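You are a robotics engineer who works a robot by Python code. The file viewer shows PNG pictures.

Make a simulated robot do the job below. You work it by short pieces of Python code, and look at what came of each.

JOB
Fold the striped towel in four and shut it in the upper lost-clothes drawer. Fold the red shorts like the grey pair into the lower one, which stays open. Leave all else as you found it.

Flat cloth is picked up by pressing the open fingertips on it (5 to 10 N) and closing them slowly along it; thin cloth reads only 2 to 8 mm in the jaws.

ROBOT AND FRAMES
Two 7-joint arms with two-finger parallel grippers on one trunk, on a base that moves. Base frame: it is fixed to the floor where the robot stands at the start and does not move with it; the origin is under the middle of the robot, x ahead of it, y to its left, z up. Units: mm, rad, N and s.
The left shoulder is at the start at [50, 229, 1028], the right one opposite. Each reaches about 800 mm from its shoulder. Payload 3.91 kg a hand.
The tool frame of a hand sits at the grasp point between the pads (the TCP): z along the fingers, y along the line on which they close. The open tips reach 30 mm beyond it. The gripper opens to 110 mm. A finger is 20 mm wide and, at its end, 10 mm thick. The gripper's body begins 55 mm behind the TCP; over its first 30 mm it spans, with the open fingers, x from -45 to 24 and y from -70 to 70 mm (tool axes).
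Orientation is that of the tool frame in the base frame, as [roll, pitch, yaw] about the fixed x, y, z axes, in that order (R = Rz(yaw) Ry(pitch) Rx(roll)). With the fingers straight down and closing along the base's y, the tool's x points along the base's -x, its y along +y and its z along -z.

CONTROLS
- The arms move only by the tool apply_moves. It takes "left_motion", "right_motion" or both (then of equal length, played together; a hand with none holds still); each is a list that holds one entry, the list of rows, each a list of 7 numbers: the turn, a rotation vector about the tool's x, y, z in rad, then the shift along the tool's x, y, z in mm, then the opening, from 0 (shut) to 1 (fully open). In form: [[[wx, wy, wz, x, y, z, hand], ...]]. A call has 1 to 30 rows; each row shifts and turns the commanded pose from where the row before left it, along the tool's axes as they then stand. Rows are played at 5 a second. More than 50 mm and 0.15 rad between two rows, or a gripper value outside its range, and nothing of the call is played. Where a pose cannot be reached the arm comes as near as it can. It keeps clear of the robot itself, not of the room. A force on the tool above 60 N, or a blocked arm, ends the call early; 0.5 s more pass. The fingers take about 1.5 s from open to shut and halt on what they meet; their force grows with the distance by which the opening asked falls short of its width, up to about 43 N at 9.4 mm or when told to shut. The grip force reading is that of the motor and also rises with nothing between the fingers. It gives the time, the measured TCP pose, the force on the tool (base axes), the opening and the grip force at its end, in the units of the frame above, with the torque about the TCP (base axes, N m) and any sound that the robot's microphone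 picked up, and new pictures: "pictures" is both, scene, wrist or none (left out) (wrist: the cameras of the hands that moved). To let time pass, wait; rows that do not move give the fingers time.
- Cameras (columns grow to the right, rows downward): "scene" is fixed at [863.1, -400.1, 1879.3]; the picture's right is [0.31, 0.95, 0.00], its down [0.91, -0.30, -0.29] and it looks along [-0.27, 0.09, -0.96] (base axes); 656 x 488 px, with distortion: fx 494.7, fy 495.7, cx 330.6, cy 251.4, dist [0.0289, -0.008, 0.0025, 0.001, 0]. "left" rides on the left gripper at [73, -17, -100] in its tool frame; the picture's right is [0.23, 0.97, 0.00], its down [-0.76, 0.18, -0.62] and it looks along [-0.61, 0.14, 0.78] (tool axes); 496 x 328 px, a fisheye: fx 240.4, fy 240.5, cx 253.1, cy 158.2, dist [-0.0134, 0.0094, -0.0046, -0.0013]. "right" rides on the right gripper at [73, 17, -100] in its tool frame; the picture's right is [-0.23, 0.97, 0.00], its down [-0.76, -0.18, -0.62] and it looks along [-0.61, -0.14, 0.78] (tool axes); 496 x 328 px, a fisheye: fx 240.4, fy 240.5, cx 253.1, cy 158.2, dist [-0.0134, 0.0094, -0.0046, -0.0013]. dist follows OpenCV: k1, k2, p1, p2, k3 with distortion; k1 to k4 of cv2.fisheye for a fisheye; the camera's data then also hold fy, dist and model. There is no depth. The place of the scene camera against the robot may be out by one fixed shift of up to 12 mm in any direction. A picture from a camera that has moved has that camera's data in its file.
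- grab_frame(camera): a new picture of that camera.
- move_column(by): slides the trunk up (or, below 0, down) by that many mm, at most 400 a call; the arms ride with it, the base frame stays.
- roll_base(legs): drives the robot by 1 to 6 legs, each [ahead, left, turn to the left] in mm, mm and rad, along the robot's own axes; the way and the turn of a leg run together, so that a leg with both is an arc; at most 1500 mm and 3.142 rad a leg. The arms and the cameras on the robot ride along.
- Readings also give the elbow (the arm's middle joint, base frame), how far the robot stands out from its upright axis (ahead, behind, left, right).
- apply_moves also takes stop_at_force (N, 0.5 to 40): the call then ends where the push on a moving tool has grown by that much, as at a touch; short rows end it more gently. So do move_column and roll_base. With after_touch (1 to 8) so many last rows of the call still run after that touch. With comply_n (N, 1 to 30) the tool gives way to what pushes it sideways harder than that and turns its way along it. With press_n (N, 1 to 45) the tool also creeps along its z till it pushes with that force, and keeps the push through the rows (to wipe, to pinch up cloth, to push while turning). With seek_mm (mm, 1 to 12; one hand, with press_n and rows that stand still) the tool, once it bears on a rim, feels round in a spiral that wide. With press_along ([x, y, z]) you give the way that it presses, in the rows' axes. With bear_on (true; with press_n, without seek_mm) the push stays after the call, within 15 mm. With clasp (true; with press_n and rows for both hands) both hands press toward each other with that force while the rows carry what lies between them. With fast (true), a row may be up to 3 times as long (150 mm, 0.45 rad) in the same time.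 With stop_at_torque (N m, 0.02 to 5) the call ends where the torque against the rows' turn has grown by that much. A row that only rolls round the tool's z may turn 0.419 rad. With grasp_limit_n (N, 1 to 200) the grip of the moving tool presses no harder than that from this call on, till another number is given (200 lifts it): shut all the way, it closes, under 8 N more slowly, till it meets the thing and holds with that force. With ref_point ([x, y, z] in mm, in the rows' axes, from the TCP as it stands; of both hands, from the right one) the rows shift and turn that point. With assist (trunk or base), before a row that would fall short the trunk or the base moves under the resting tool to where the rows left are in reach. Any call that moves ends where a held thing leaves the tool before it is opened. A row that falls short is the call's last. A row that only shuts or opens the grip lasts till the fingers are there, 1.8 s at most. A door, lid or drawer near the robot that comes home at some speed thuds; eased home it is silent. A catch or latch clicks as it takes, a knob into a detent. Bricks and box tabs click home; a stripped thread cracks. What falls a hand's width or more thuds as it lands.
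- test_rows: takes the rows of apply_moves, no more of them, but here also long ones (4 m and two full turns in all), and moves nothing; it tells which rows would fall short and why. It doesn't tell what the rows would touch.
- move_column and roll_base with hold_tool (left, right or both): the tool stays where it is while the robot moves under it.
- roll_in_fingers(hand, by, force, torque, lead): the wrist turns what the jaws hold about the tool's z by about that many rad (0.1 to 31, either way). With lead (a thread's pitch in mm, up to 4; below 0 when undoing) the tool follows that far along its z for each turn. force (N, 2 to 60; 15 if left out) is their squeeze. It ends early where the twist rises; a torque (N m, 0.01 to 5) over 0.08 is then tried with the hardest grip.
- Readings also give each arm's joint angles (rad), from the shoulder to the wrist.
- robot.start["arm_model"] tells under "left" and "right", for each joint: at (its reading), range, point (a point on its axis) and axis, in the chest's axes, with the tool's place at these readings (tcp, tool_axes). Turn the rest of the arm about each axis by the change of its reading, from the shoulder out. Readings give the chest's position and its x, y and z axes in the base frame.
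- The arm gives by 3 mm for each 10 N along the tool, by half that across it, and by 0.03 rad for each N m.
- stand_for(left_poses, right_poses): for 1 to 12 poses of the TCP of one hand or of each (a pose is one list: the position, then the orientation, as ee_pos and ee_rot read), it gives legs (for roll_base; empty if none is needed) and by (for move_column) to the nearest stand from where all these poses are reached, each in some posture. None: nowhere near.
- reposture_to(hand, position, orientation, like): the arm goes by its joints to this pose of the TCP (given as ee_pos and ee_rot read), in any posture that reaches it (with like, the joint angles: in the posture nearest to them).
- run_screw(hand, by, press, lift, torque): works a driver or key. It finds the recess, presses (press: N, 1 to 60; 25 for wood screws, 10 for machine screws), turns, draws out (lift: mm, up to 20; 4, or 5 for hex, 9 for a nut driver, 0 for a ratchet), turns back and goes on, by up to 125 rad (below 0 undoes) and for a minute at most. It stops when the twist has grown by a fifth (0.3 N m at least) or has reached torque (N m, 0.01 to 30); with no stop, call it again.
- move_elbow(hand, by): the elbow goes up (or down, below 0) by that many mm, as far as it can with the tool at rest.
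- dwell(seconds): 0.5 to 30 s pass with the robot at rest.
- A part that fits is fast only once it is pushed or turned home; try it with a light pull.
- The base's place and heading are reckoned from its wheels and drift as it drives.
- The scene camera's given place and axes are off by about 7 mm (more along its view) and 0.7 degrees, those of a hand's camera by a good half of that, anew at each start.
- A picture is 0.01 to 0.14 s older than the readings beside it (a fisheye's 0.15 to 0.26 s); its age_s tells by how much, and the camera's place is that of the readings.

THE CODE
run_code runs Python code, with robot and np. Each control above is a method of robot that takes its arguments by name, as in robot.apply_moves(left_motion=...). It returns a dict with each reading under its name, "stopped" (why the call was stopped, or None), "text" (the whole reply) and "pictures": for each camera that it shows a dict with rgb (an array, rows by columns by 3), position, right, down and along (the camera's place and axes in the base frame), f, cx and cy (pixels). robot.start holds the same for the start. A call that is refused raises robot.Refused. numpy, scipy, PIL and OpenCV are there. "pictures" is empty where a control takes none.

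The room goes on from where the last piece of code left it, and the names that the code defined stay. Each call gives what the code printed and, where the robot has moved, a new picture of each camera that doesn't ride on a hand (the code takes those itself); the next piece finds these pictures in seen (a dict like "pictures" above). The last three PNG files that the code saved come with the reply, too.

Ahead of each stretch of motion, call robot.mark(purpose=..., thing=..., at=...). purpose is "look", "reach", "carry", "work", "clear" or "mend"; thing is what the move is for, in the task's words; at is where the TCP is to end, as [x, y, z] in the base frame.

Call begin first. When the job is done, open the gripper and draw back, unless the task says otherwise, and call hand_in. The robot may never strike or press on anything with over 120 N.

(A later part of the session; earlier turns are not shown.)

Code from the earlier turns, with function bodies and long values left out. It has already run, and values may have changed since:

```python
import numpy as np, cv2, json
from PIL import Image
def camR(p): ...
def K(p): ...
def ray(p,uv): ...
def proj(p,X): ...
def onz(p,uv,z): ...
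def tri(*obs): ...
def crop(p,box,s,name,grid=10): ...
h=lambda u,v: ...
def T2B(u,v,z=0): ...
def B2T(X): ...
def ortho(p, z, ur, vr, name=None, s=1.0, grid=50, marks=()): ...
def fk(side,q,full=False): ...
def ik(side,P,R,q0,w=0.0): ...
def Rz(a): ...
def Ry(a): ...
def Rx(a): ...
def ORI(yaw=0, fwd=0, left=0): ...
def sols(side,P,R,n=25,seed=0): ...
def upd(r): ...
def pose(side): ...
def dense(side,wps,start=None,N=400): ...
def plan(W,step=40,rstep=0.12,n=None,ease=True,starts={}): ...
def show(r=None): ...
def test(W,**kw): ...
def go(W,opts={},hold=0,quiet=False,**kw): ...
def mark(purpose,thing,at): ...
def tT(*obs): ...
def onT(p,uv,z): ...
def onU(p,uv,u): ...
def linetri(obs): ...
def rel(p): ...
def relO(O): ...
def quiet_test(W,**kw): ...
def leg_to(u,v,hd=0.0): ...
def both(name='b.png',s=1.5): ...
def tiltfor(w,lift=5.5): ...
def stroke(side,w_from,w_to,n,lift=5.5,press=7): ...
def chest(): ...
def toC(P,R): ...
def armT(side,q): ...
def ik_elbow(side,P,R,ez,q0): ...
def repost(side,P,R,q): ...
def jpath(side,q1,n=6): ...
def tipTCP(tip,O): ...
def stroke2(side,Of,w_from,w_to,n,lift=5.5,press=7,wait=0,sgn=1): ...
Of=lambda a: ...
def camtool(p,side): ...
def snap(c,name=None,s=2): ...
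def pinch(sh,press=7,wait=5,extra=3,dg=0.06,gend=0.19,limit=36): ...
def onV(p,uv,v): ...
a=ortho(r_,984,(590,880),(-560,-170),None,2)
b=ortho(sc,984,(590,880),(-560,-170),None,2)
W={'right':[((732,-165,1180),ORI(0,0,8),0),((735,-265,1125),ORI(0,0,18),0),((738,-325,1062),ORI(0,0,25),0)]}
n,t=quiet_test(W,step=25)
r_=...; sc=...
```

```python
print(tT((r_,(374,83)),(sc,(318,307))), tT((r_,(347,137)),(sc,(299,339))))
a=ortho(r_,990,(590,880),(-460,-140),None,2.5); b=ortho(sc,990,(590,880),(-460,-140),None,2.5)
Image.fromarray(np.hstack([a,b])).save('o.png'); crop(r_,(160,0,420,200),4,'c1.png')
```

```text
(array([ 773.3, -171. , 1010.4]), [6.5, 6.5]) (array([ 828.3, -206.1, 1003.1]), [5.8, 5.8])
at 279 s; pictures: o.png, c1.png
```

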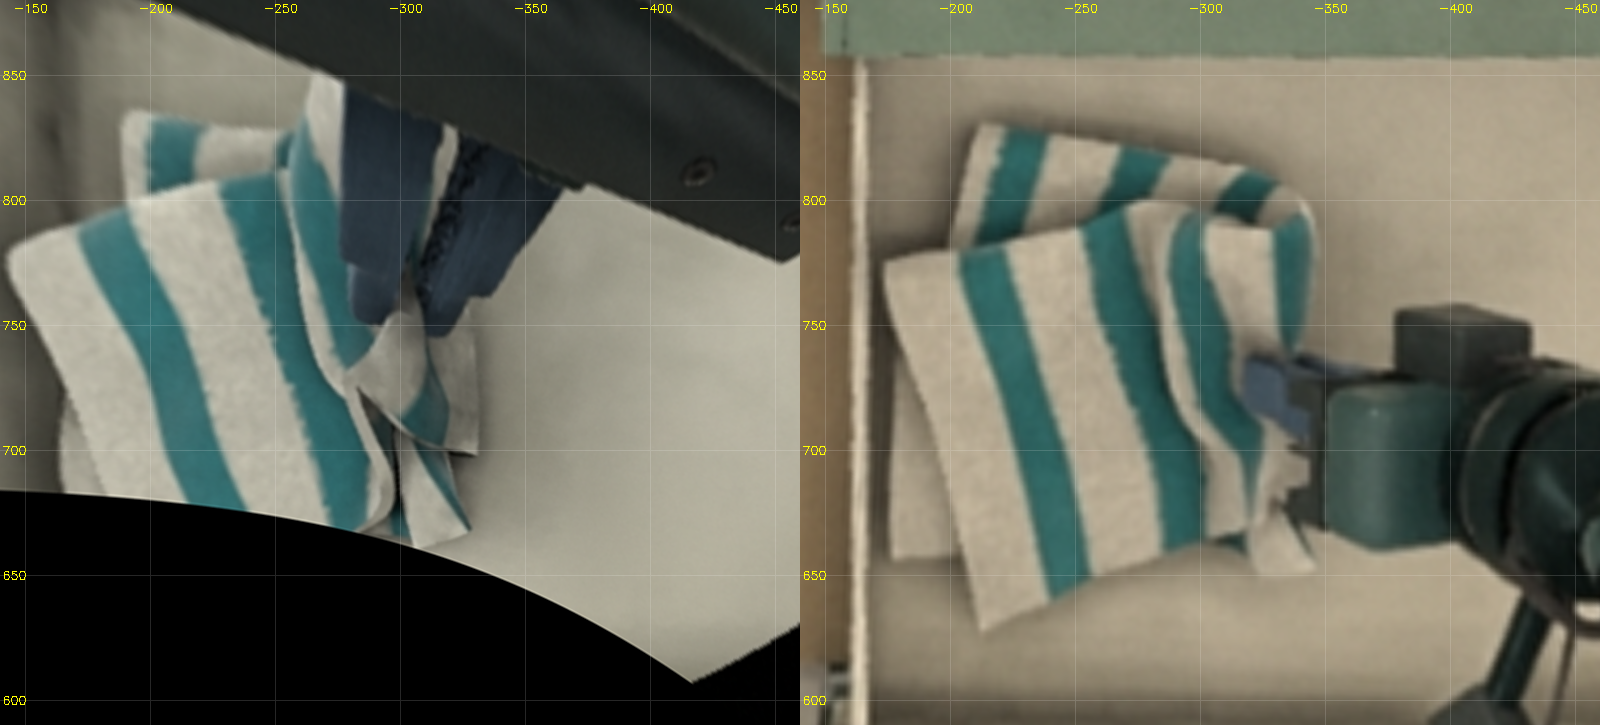

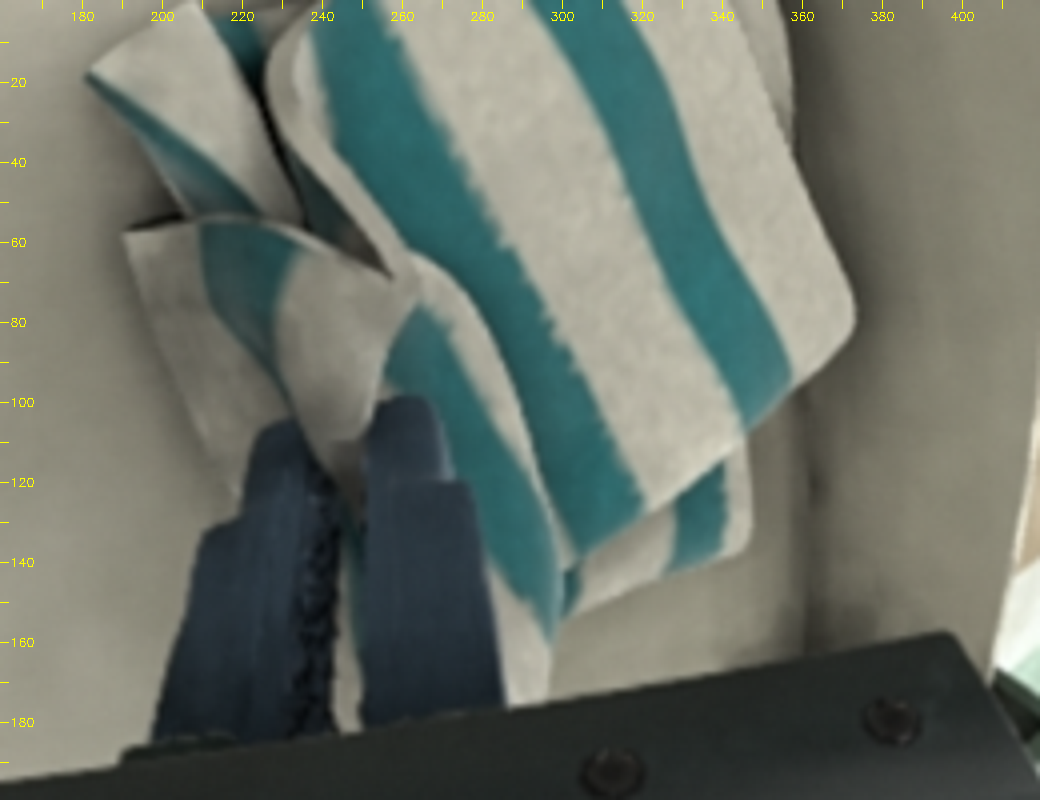

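```python
W={'right':[((730,-380,1072),ORI(0,0,25),0),((722,-420,1055),ORI(0,0,25),0),((720,-440,1032),ORI(0,0,25),0)]}
n,t=quiet_test(W,step=25); print(n,t)
if 'every row' in t:
    go(W,step=25)
    r_=snap('right'); sc=snap('scene')
    a=ortho(r_,990,(590,880),(-520,-200),None,2.5); b=ortho(sc,990,(590,880),(-520,-200),None,2.5)
    Image.fromarray(np.hstack([a,b])).save('o.png'); crop(r_,(160,0,420,200),4,'c1.png')
```

```text
7 every row is in reach
left T [ 678.1  171.5 1131.2] z [-0.   -0.01 -1.  ] y [-0.01  1.   -0.01] w 56.8 gf 0.1 F [-0.04 -0.63  0.  ] q [1.913, 1.025, -1.819, 2.145, -1.395, 1.511, -2.042] elb [ 522.  429. 1334.]
right T [ 719.4 -439.1 1032.8] z [-0.    0.42 -0.91] y [0.   0.91 0.42] w 7.1 gf 38.6 F [0.99 0.17 2.9 ] q [1.587, 1.379, -1.824, 1.665, -1.145, 1.236, -2.978] elb [ 435. -584. 1276.]
base T [310.2 -53.1] 0.005 chest z 1279.2 clock 280.5 stopped None
  > right joints allow a turn about the tool's z of: [5.934, 0.0]
at 280 s; pictures: scene, o.png, c1.png
```

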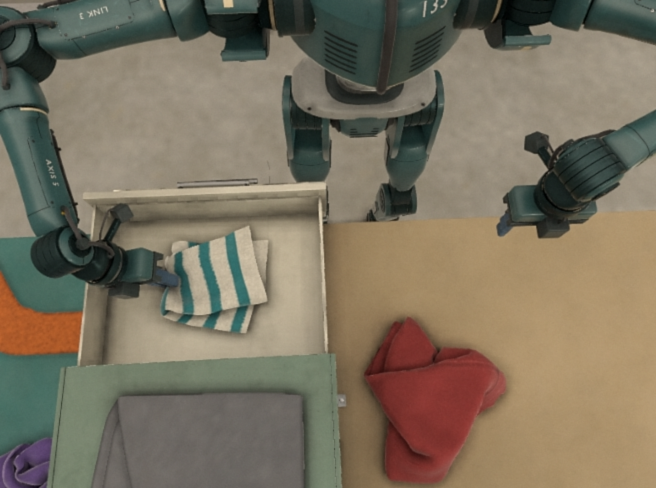

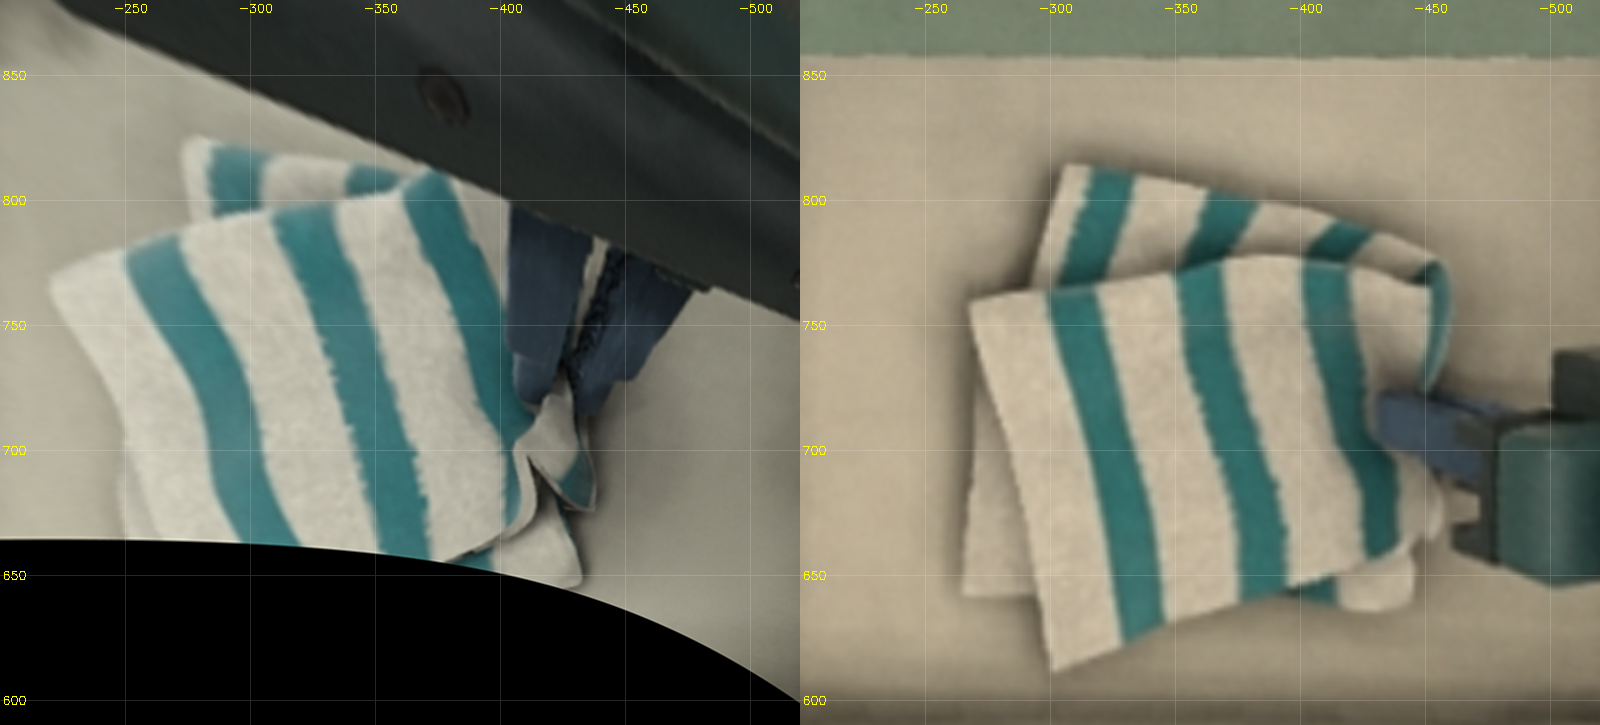

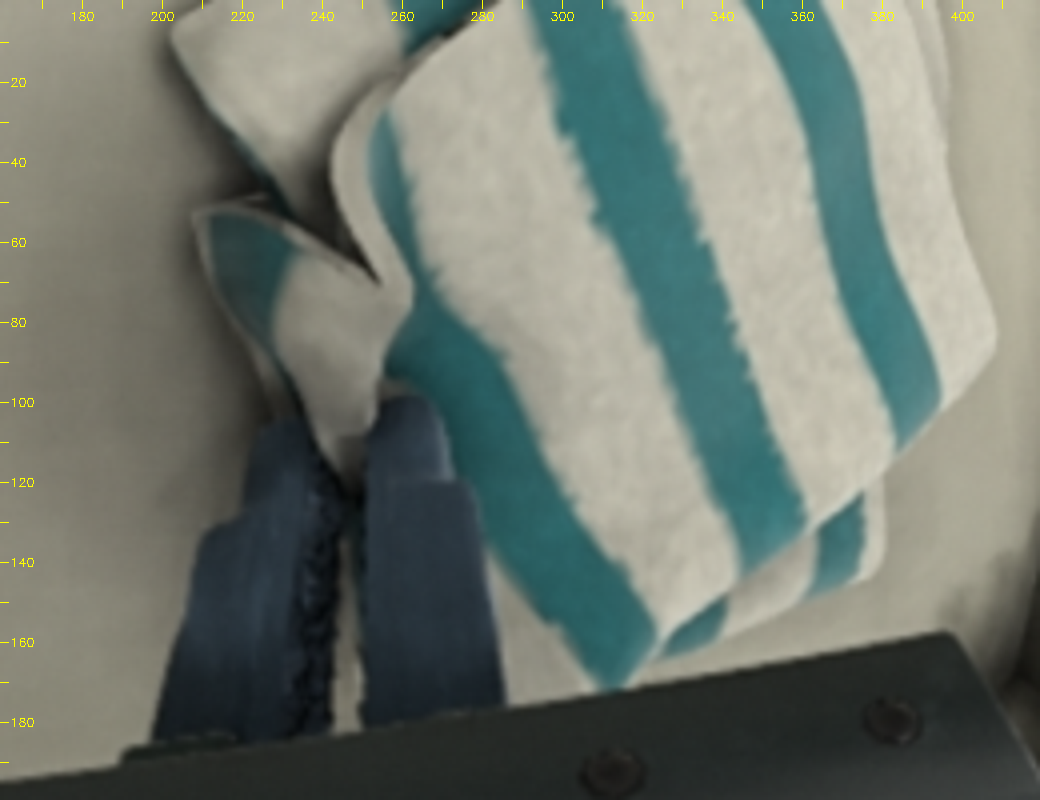

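```python
for yw in (-81,99):
    W={'left':[((715,-60,1150),ORI(yw*.55),.45),((738,-255,1125),ORI(yw),.4),((740,-270,1085),ORI(yw),.4)]}
    print(yw,quiet_test(W))
    W={'left':W['left']+[((740,-272,1020),ORI(yw),.4),((790,-295,1050),ORI(yw-22,15),0)]}
    print(yw,quiet_test(W))
```

```text
-81 (16, 'left hand would fall short: row 13, 14, 15 (row 13: joint 7 at its end (1 is at the shoulder); short by 22.0 mm and 0.07 rad; no clear posture reaches the last pose from here; it does with the base 0.0 mm ahead and -100.0 to the left; it does with the tool turned by [-0.209, -0.157, 0.0] rad about the base axes; with assist the robot looks for a place from which the rows are in reach)')
-81 (22, 'left hand would fall short: row 13, 14, 15, 18, 19, 20, 21, 22 (row 13: joint 7 at its end (1 is at the shoulder); short by 25.0 mm and 0.087 rad; no clear posture reaches the last pose from here; it does with the base 0.0 mm ahead and -100.0 to the left; it does with the tool turned by [-0.244, -0.07, -0.052] rad about the base axes; with assist the robot looks for a place from which the rows are in reach)')
99 (19, 'left hand would fall short: row 17, 18, 19 (row 17: joint 2 at its end (1 is at the shoulder); short by 6.0 mm and 0.035 rad; no clear posture reaches the last pose from here; it does with the base 0.0 mm ahead and -100.0 to the left; it does with the tool turned by [-0.209, -0.157, 0.0] rad about the base axes; with assist the robot looks for a place from which the rows are in reach)')
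99 (25, 'left hand would fall short: row 17, 18, 20, 22, 23, 24, 25 (row 17: joint 2 at its end (1 is at the shoulder); short by 10.0 mm and 0.052 rad; no clear posture reaches the last pose from here; it does with the base 0.0 mm ahead and -100.0 to the left; it does with the tool turned by [-0.244, -0.07, -0.052] rad about the base axes; with assist the robot looks for a place from which the rows are in reach)')
at 280 s; pictures: scene
```

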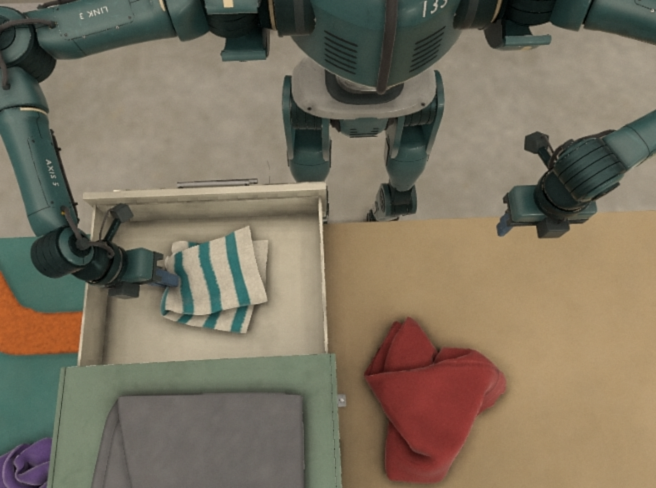

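```python
mark('mend','striped towel',(740,-272,1085))
r=upd(robot.roll_base(legs=[leg_to(300,-185)],hold_tool='right')); show(r)
for yw in (-81,99):
    W={'left':[((715,-130,1150),ORI(yw*.55),.45),((738,-255,1125),ORI(yw),.4),((740,-270,1085),ORI(yw),.4)]}
    print(yw,quiet_test(W))
    W={'left':W['left']+[((740,-272,1020),ORI(yw),.4),((790,-295,1050),ORI(yw-22,15),0)]}
    print(yw,quiet_test(W))
```

```text
left T [ 669.1   38.2 1131.3] z [-0. -0. -1.] y [-0.  1. -0.] w 56.8 gf 0.0 F [-0.09 -0.44  0.  ] q [1.915, 1.025, -1.819, 2.145, -1.393, 1.513, -2.042] elb [ 515.  296. 1334.]
right T [ 718.8 -439.2 1032.7] z [ 0.    0.43 -0.9 ] y [0.01 0.9  0.43] w 7.1 gf 38.8 F [ 1.25 -0.8   2.7 ] q [1.595, 1.162, -1.841, 1.861, -1.253, 1.066, -2.576] elb [ 484. -694. 1277.]
base T [ 293.9 -189.4] -0.009 chest z 1278.5 clock 283.8 stopped None
-81 (16, 'left hand would fall short: row 13, 14, 15 (row 13: joint 7 at its end (1 is at the shoulder); short by 10.0 mm and 0.052 rad; another posture of the arm reaches the last pose; with assist the robot looks for a place from which the rows are in reach)')
-81 (22, 'left hand would fall short: row 13, 14, 16, 18, 19, 20, 21, 22 (row 13: joint 7 at its end (1 is at the shoulder); short by 15.0 mm and 0.07 rad; another posture of the arm reaches the last pose; with assist the robot looks for a place from which the rows are in reach)')
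99 (19, 'every row is in reach')
99 (25, 'every row is in reach')
at 284 s; pictures: scene
```

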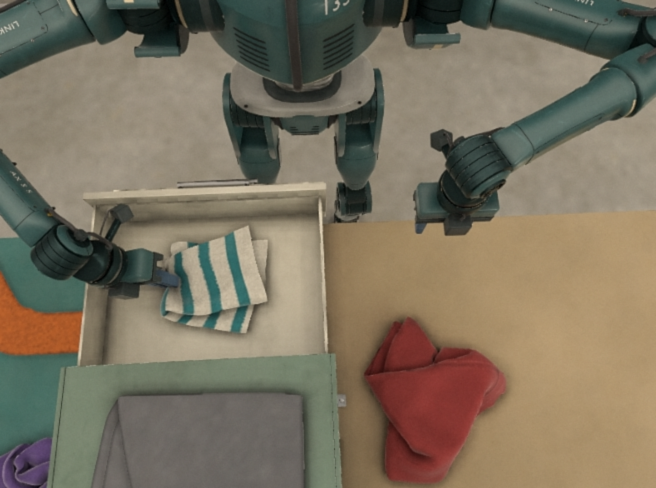

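```python
yw=99
W={'left':[((710,-120,1150),ORI(yw*.55),.45),((738,-250,1125),ORI(yw),.4),((740,-266,1080),ORI(yw),.4)]}
go(W)
l=snap('left'); r_=snap('right'); sc=snap('scene')
a=ortho(l,990,(590,880),(-480,-200),None,2.5)
Image.fromarray(a).save('o.png'); Image.fromarray(l['rgb']).resize((1488,984),Image.LANCZOS).save('c1.png')
```

```text
left T [ 739.5 -266.9 1079.7] z [-0.  0. -1.] y [-0.99 -0.16  0.  ] w 44.8 gf 0.0 F [-0.02 -0.32  0.  ] q [1.794, -0.04, -1.89, 1.347, -1.269, 1.312, -0.098] elb [ 648.    9. 1341.]
right T [ 718.8 -439.5 1033.1] z [-0.    0.43 -0.9 ] y [0.   0.9  0.43] w 7.1 gf 38.1 F [ 0.74 -0.42  2.7 ] q [1.595, 1.162, -1.841, 1.861, -1.251, 1.068, -2.576] elb [ 484. -694. 1277.]
base T [ 293.9 -189.5] -0.009 chest z 1279.0 clock 287.9 stopped None
  > left joints allow a turn about the tool's z of: [2.793, -3.491]
at 288 s; pictures: scene, o.png, c1.png
```

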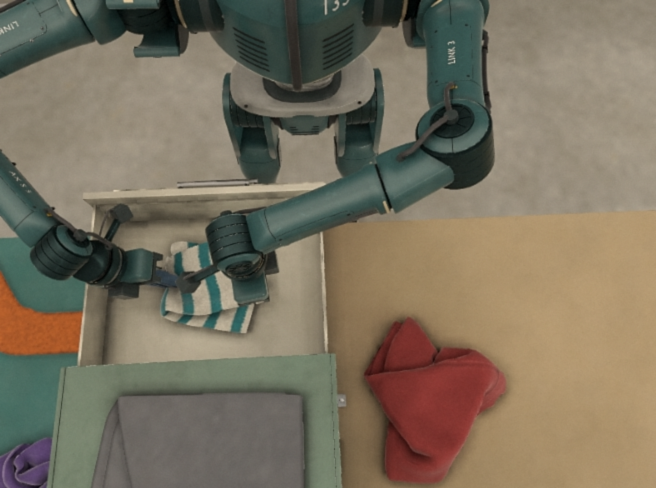

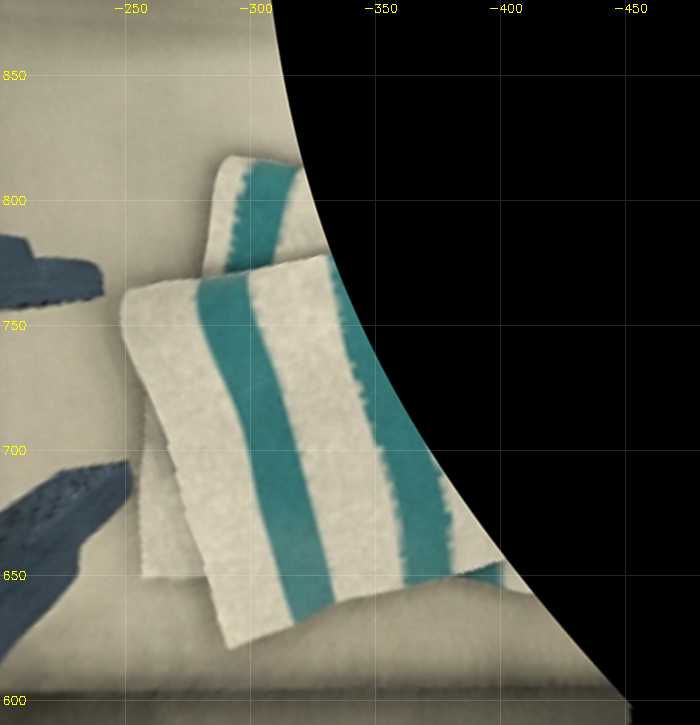

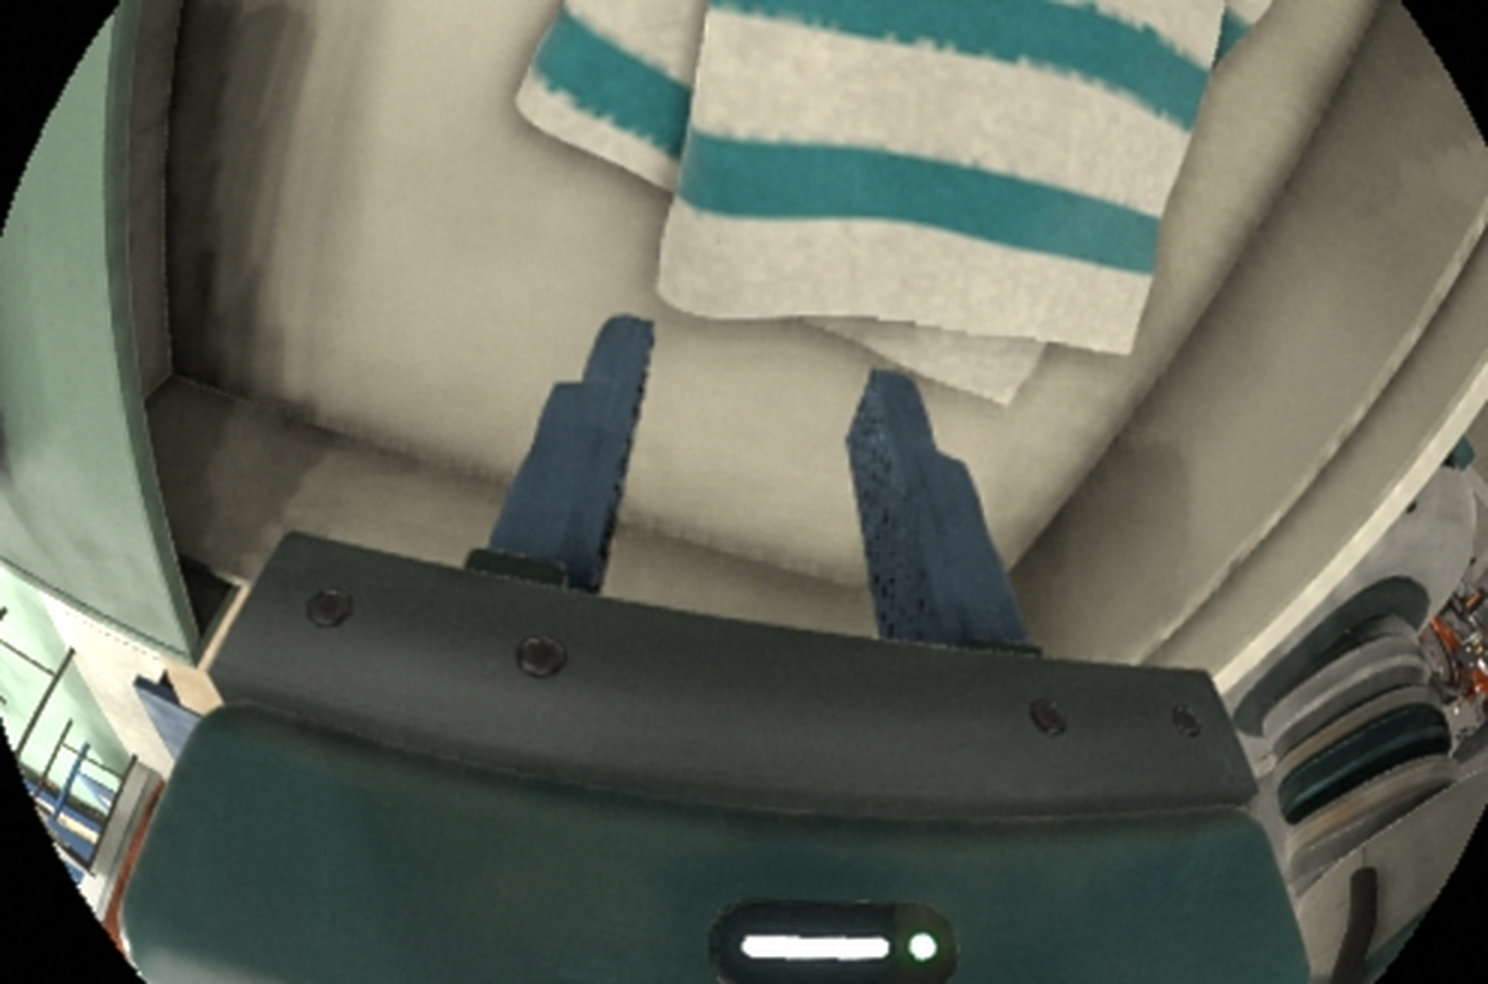

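```python
W={'left':[((747,-267,1050),ORI(95),.44),((747,-267,1028),ORI(94),.44)]}
print(quiet_test(W)); go(W,opts={'stop_at_force':6})
l=snap('left'); Image.fromarray(l['rgb']).resize((1488,984),Image.LANCZOS).save('c1.png'); r_=snap('right','c2.png')
```

```text
(3, 'every row is in reach')
left T [ 747.6 -266.7 1029.1] z [ 0. -0. -1.] y [-1.   -0.07 -0.  ] w 47.8 gf 0.1 F [-0.06 -0.53  1.5 ] q [1.71, -0.065, -1.96, 1.3, -1.321, 1.229, -0.204] elb [ 651.    3. 1314.]
right T [ 718.8 -439.5 1033.1] z [-0.    0.43 -0.9 ] y [0.   0.9  0.43] w 7.1 gf 38.6 F [ 0.83 -0.4   2.5 ] q [1.595, 1.162, -1.841, 1.862, -1.251, 1.068, -2.576] elb [ 484. -694. 1277.]
base T [ 293.9 -189.5] -0.009 chest z 1278.5 clock 290.5 stopped None
  > left joints allow a turn about the tool's z of: [2.793, -3.491]
at 291 s; pictures: scene, c1.png, c2.png
```

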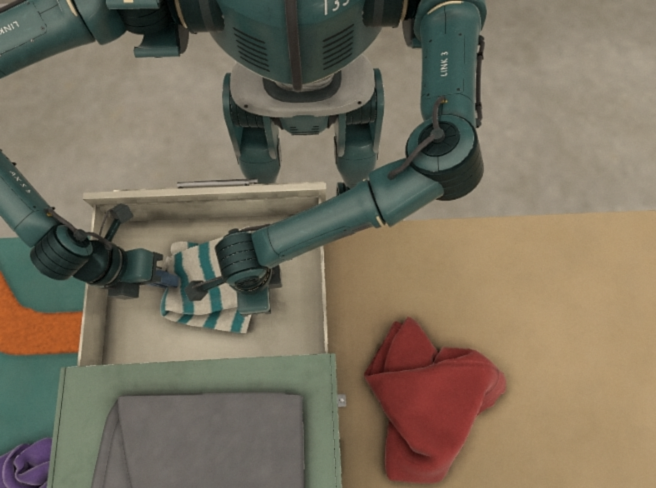

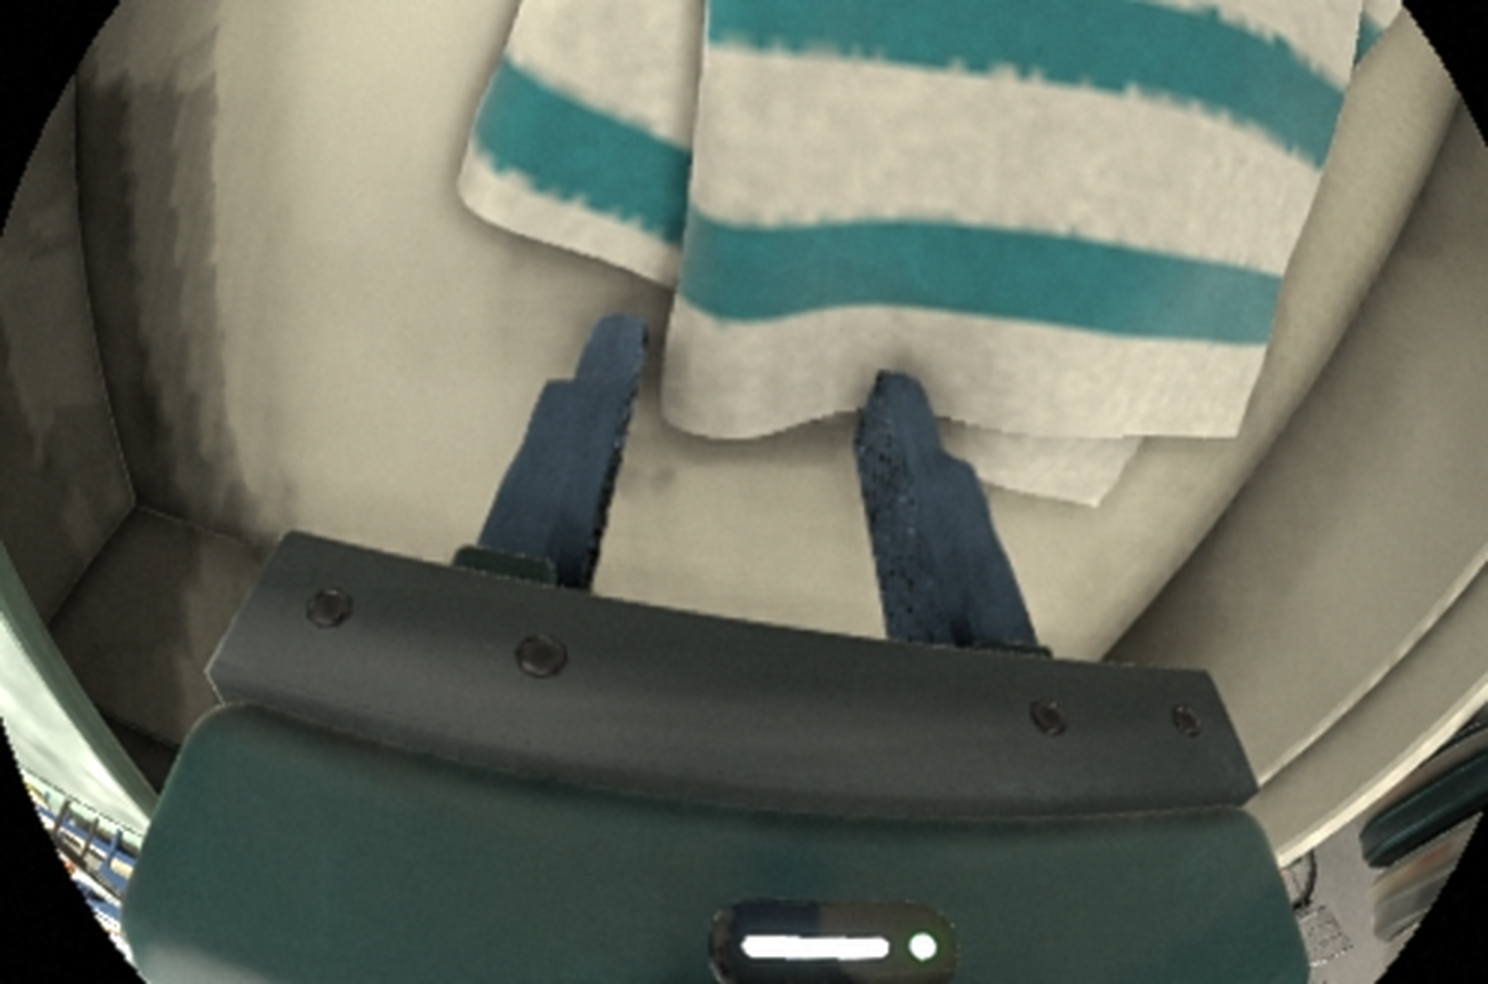

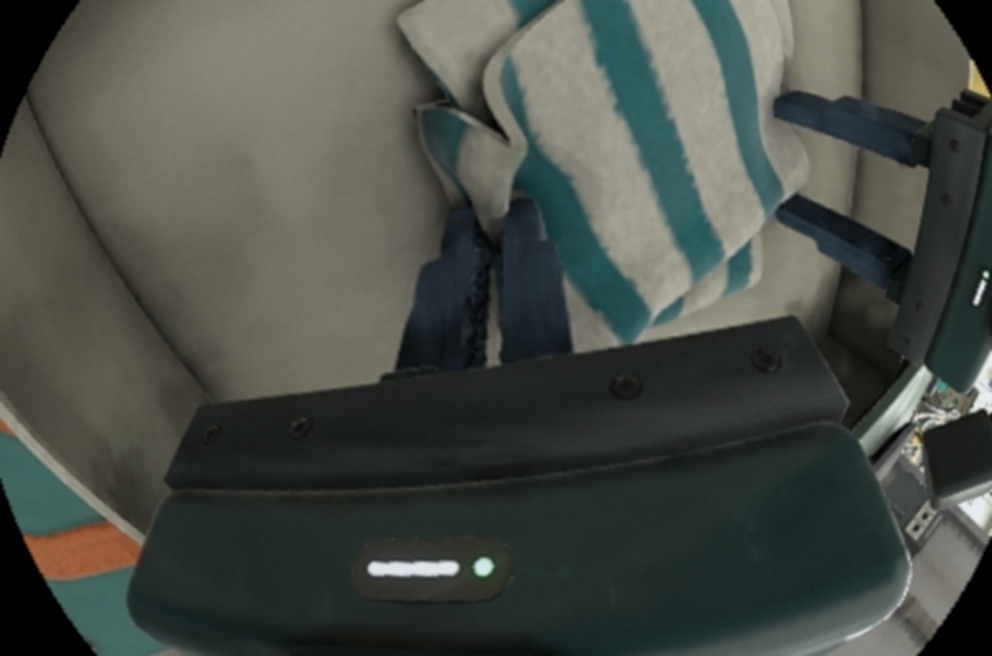

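```python
pinch({'left':(-20,-1.4,0)},press=4.5,wait=3)
l=snap('left'); Image.fromarray(l['rgb']).resize((1488,984),Image.LANCZOS).save('c1.png'); r_=snap('right','c2.png')
```

```text
left T [ 727.7 -267.9 1026.5] z [ 0. -0. -1.] y [-1.   -0.07 -0.  ] w 6.8 gf 34.9 F [ 0.48 -1.01  4.6 ] q [1.721, -0.052, -1.962, 1.384, -1.339, 1.208, -0.131] elb [ 651.    6. 1317.]
right T [ 718.6 -439.3 1033.2] z [-0.    0.43 -0.9 ] y [0.   0.9  0.43] w 7.1 gf 38.8 F [ 1.12 -0.32  2.7 ] q [1.595, 1.162, -1.841, 1.862, -1.251, 1.068, -2.576] elb [ 484. -694. 1277.]
base T [ 293.9 -189.5] -0.009 chest z 1278.5 clock 293.0 stopped None
  > left joints allow a turn about the tool's z of: [2.793, -3.491]
at 293 s; pictures: scene, c1.png, c2.png
```

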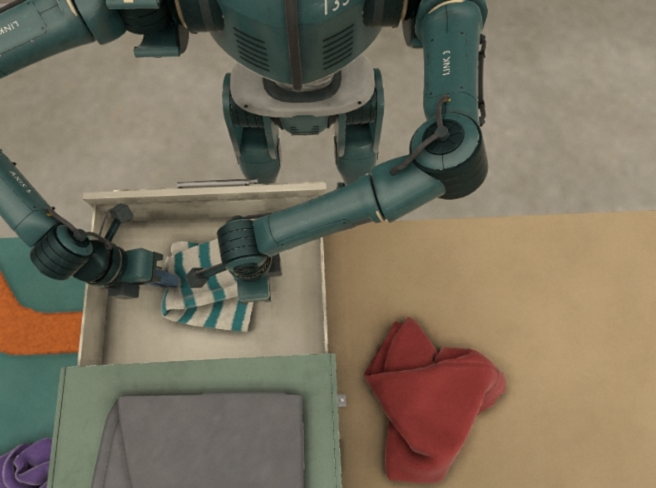

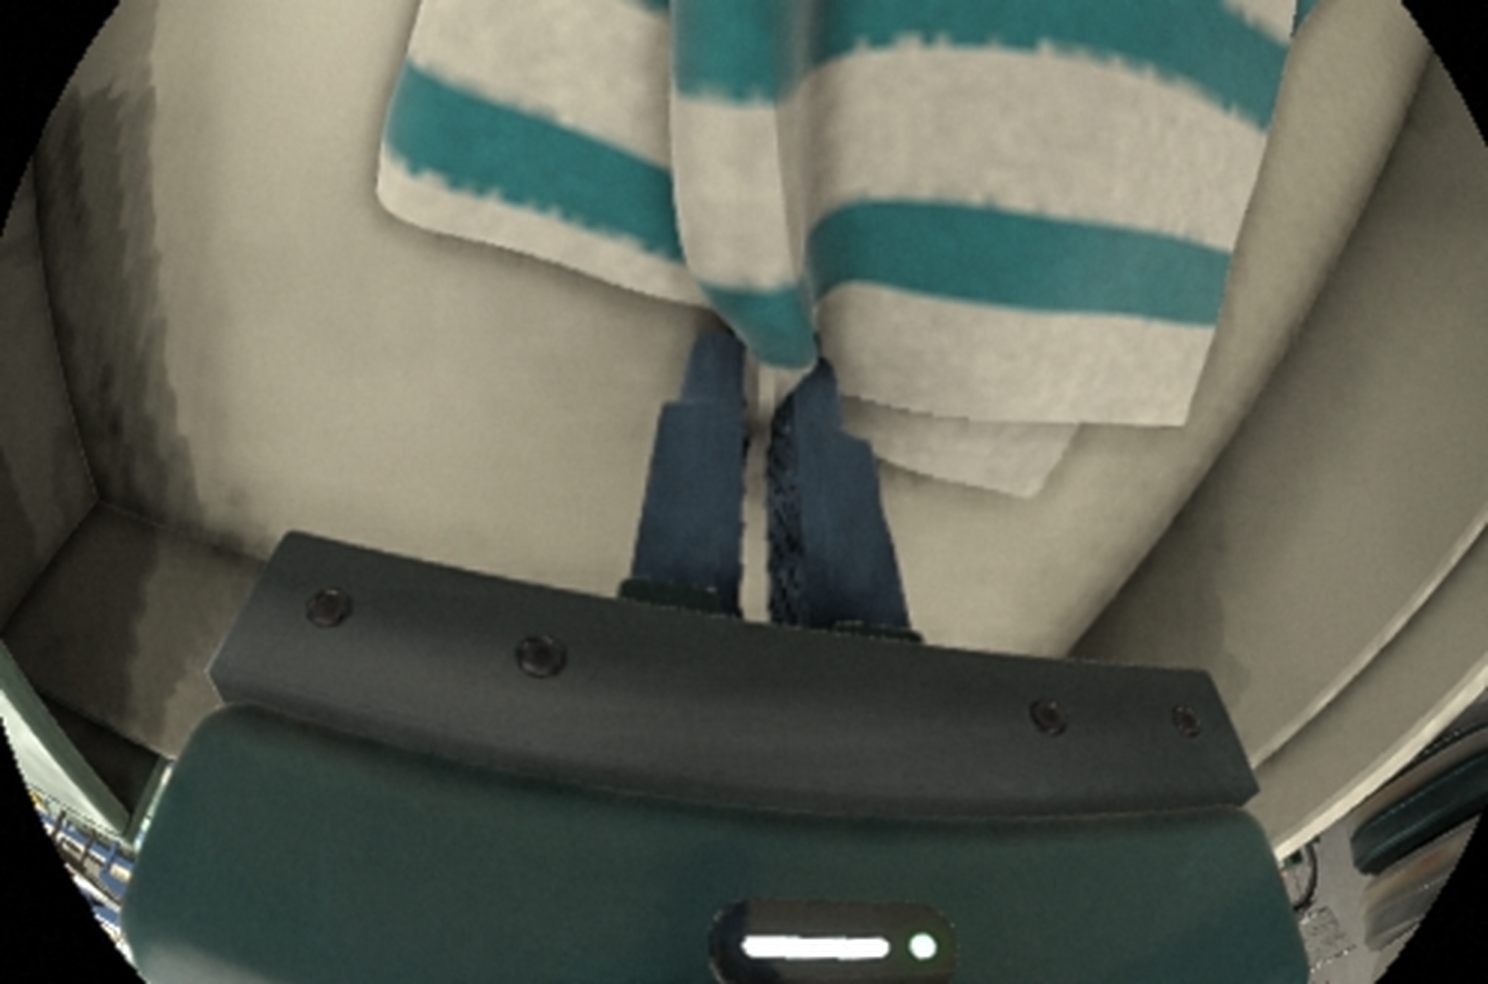

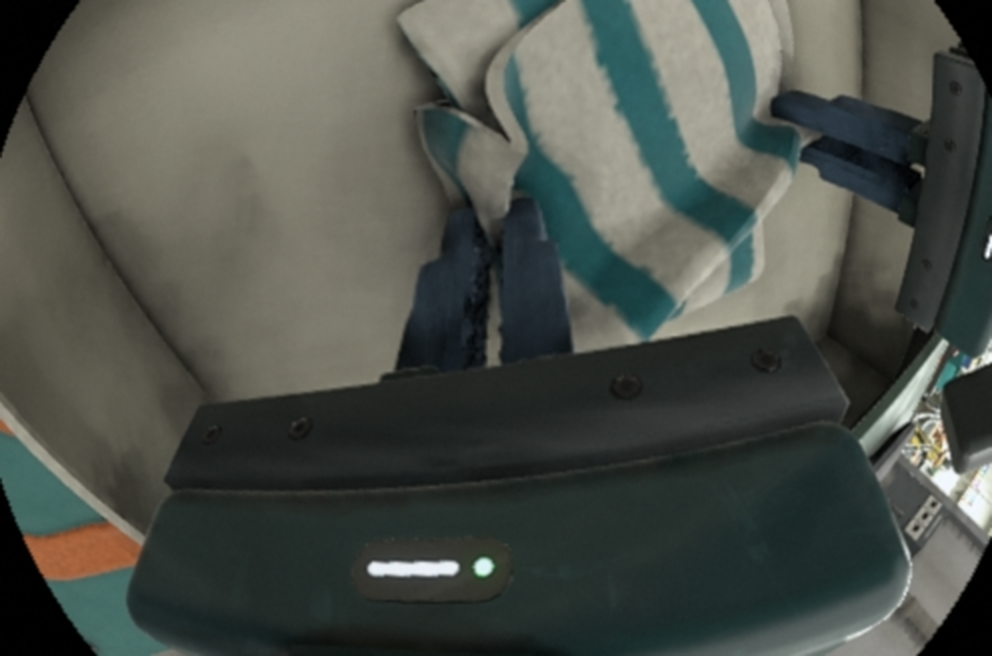

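```python
W={'left':[((730,-276,1070),ORI(94),0),((750,-286,1092),ORI(88),0),((782,-292,1080),ORI(80),0)]}
print(quiet_test(W,step=20)); mark('mend','striped towel',(780,-282,1038)); go(W,step=20)
l=snap('left','c1.png'); r_=snap('right','c2.png'); sc=snap('scene'); crop(sc,(130,200,330,370),5,'c.png')
```

```text
(8, 'every row is in reach')
left T [ 781.9 -291.7 1078.4] z [ 0. -0. -1.] y [-0.99  0.17 -0.  ] w 6.5 gf 33.9 F [-0.16 -0.56 -0.4 ] q [1.726, -0.166, -1.864, 1.038, -1.276, 1.379, -0.586] elb [ 645.  -29. 1319.]
right T [ 718.9 -439.5 1033.1] z [-0.    0.43 -0.9 ] y [0.   0.9  0.43] w 7.1 gf 38.3 F [ 0.93 -0.37  2.7 ] q [1.597, 1.162, -1.841, 1.862, -1.251, 1.068, -2.576] elb [ 484. -694. 1277.]
base T [ 293.9 -189.5] -0.009 chest z 1278.5 clock 295.0 stopped None
  > left joints allow a turn about the tool's z of: [2.443, -3.84]
at 295 s; pictures: scene, c1.png, c2.png, c.png
```

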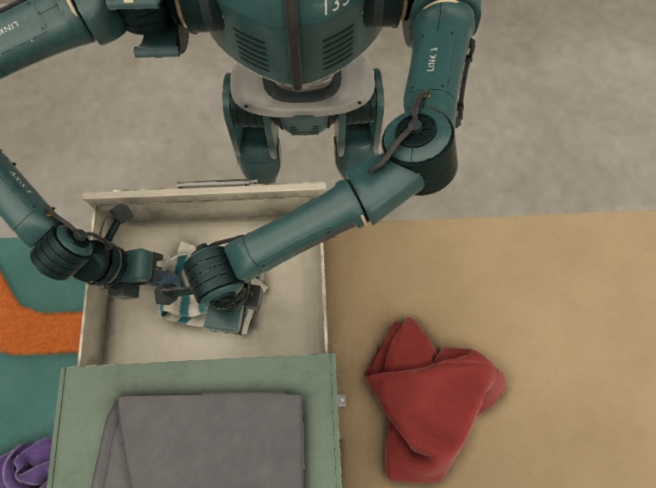

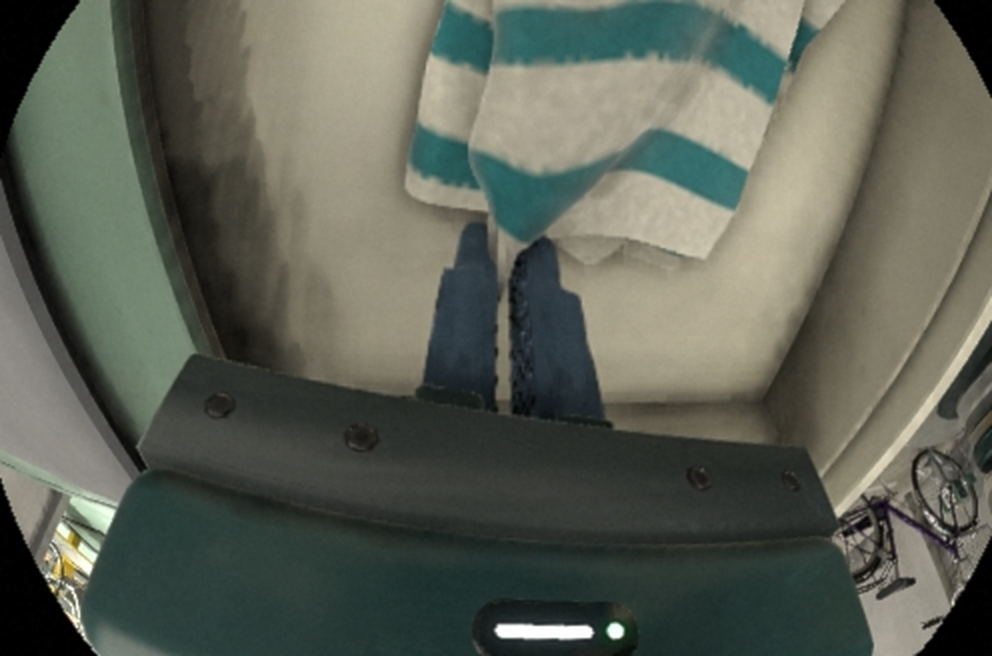

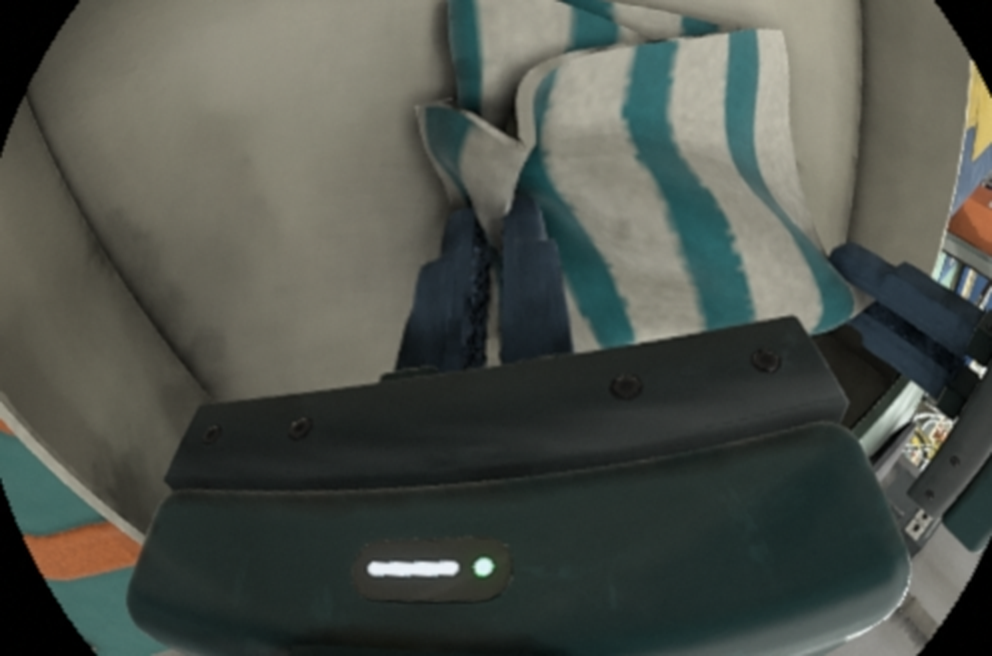

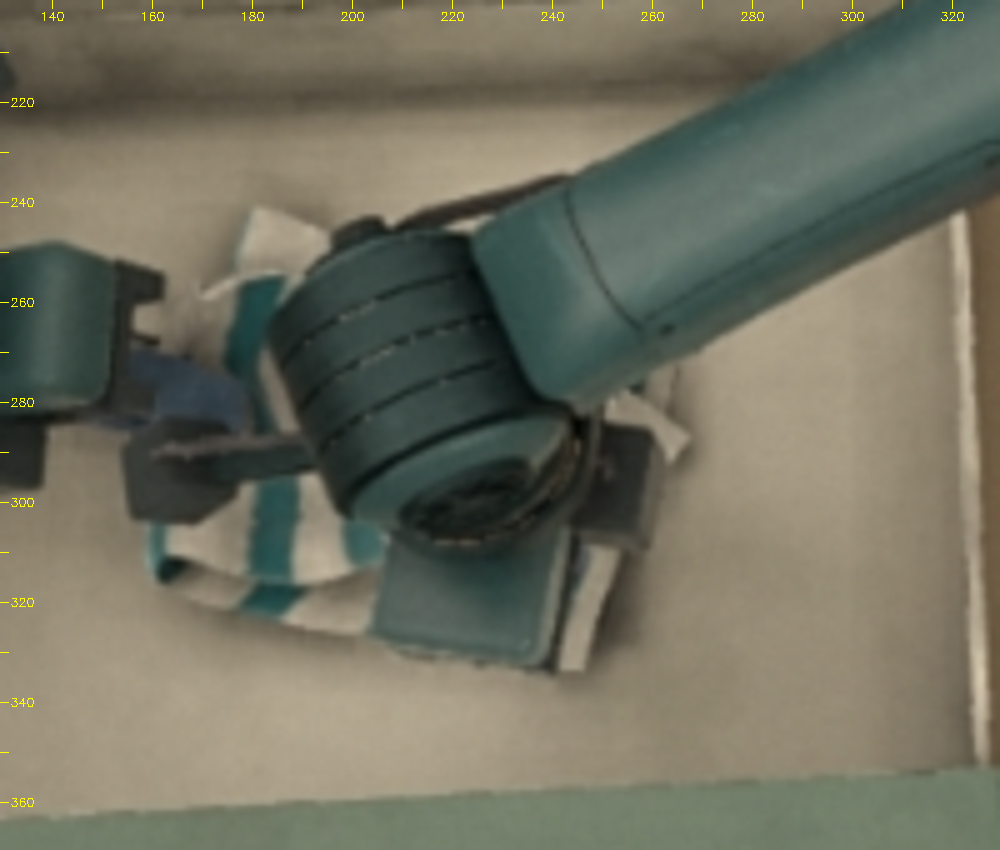

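```python
crop(l,(190,0,430,170),5,'c1.png'); crop(r_,(190,0,440,180),5,'c2.png')
a=ortho(l,995,(590,880),(-480,-200),None,2.5); b=ortho(r_,995,(590,880),(-480,-200),None,2.5)
Image.fromarray(np.hstack([a,b])).save('o.png')
```

```text
at 295 s; pictures: c1.png, c2.png, o.png
```

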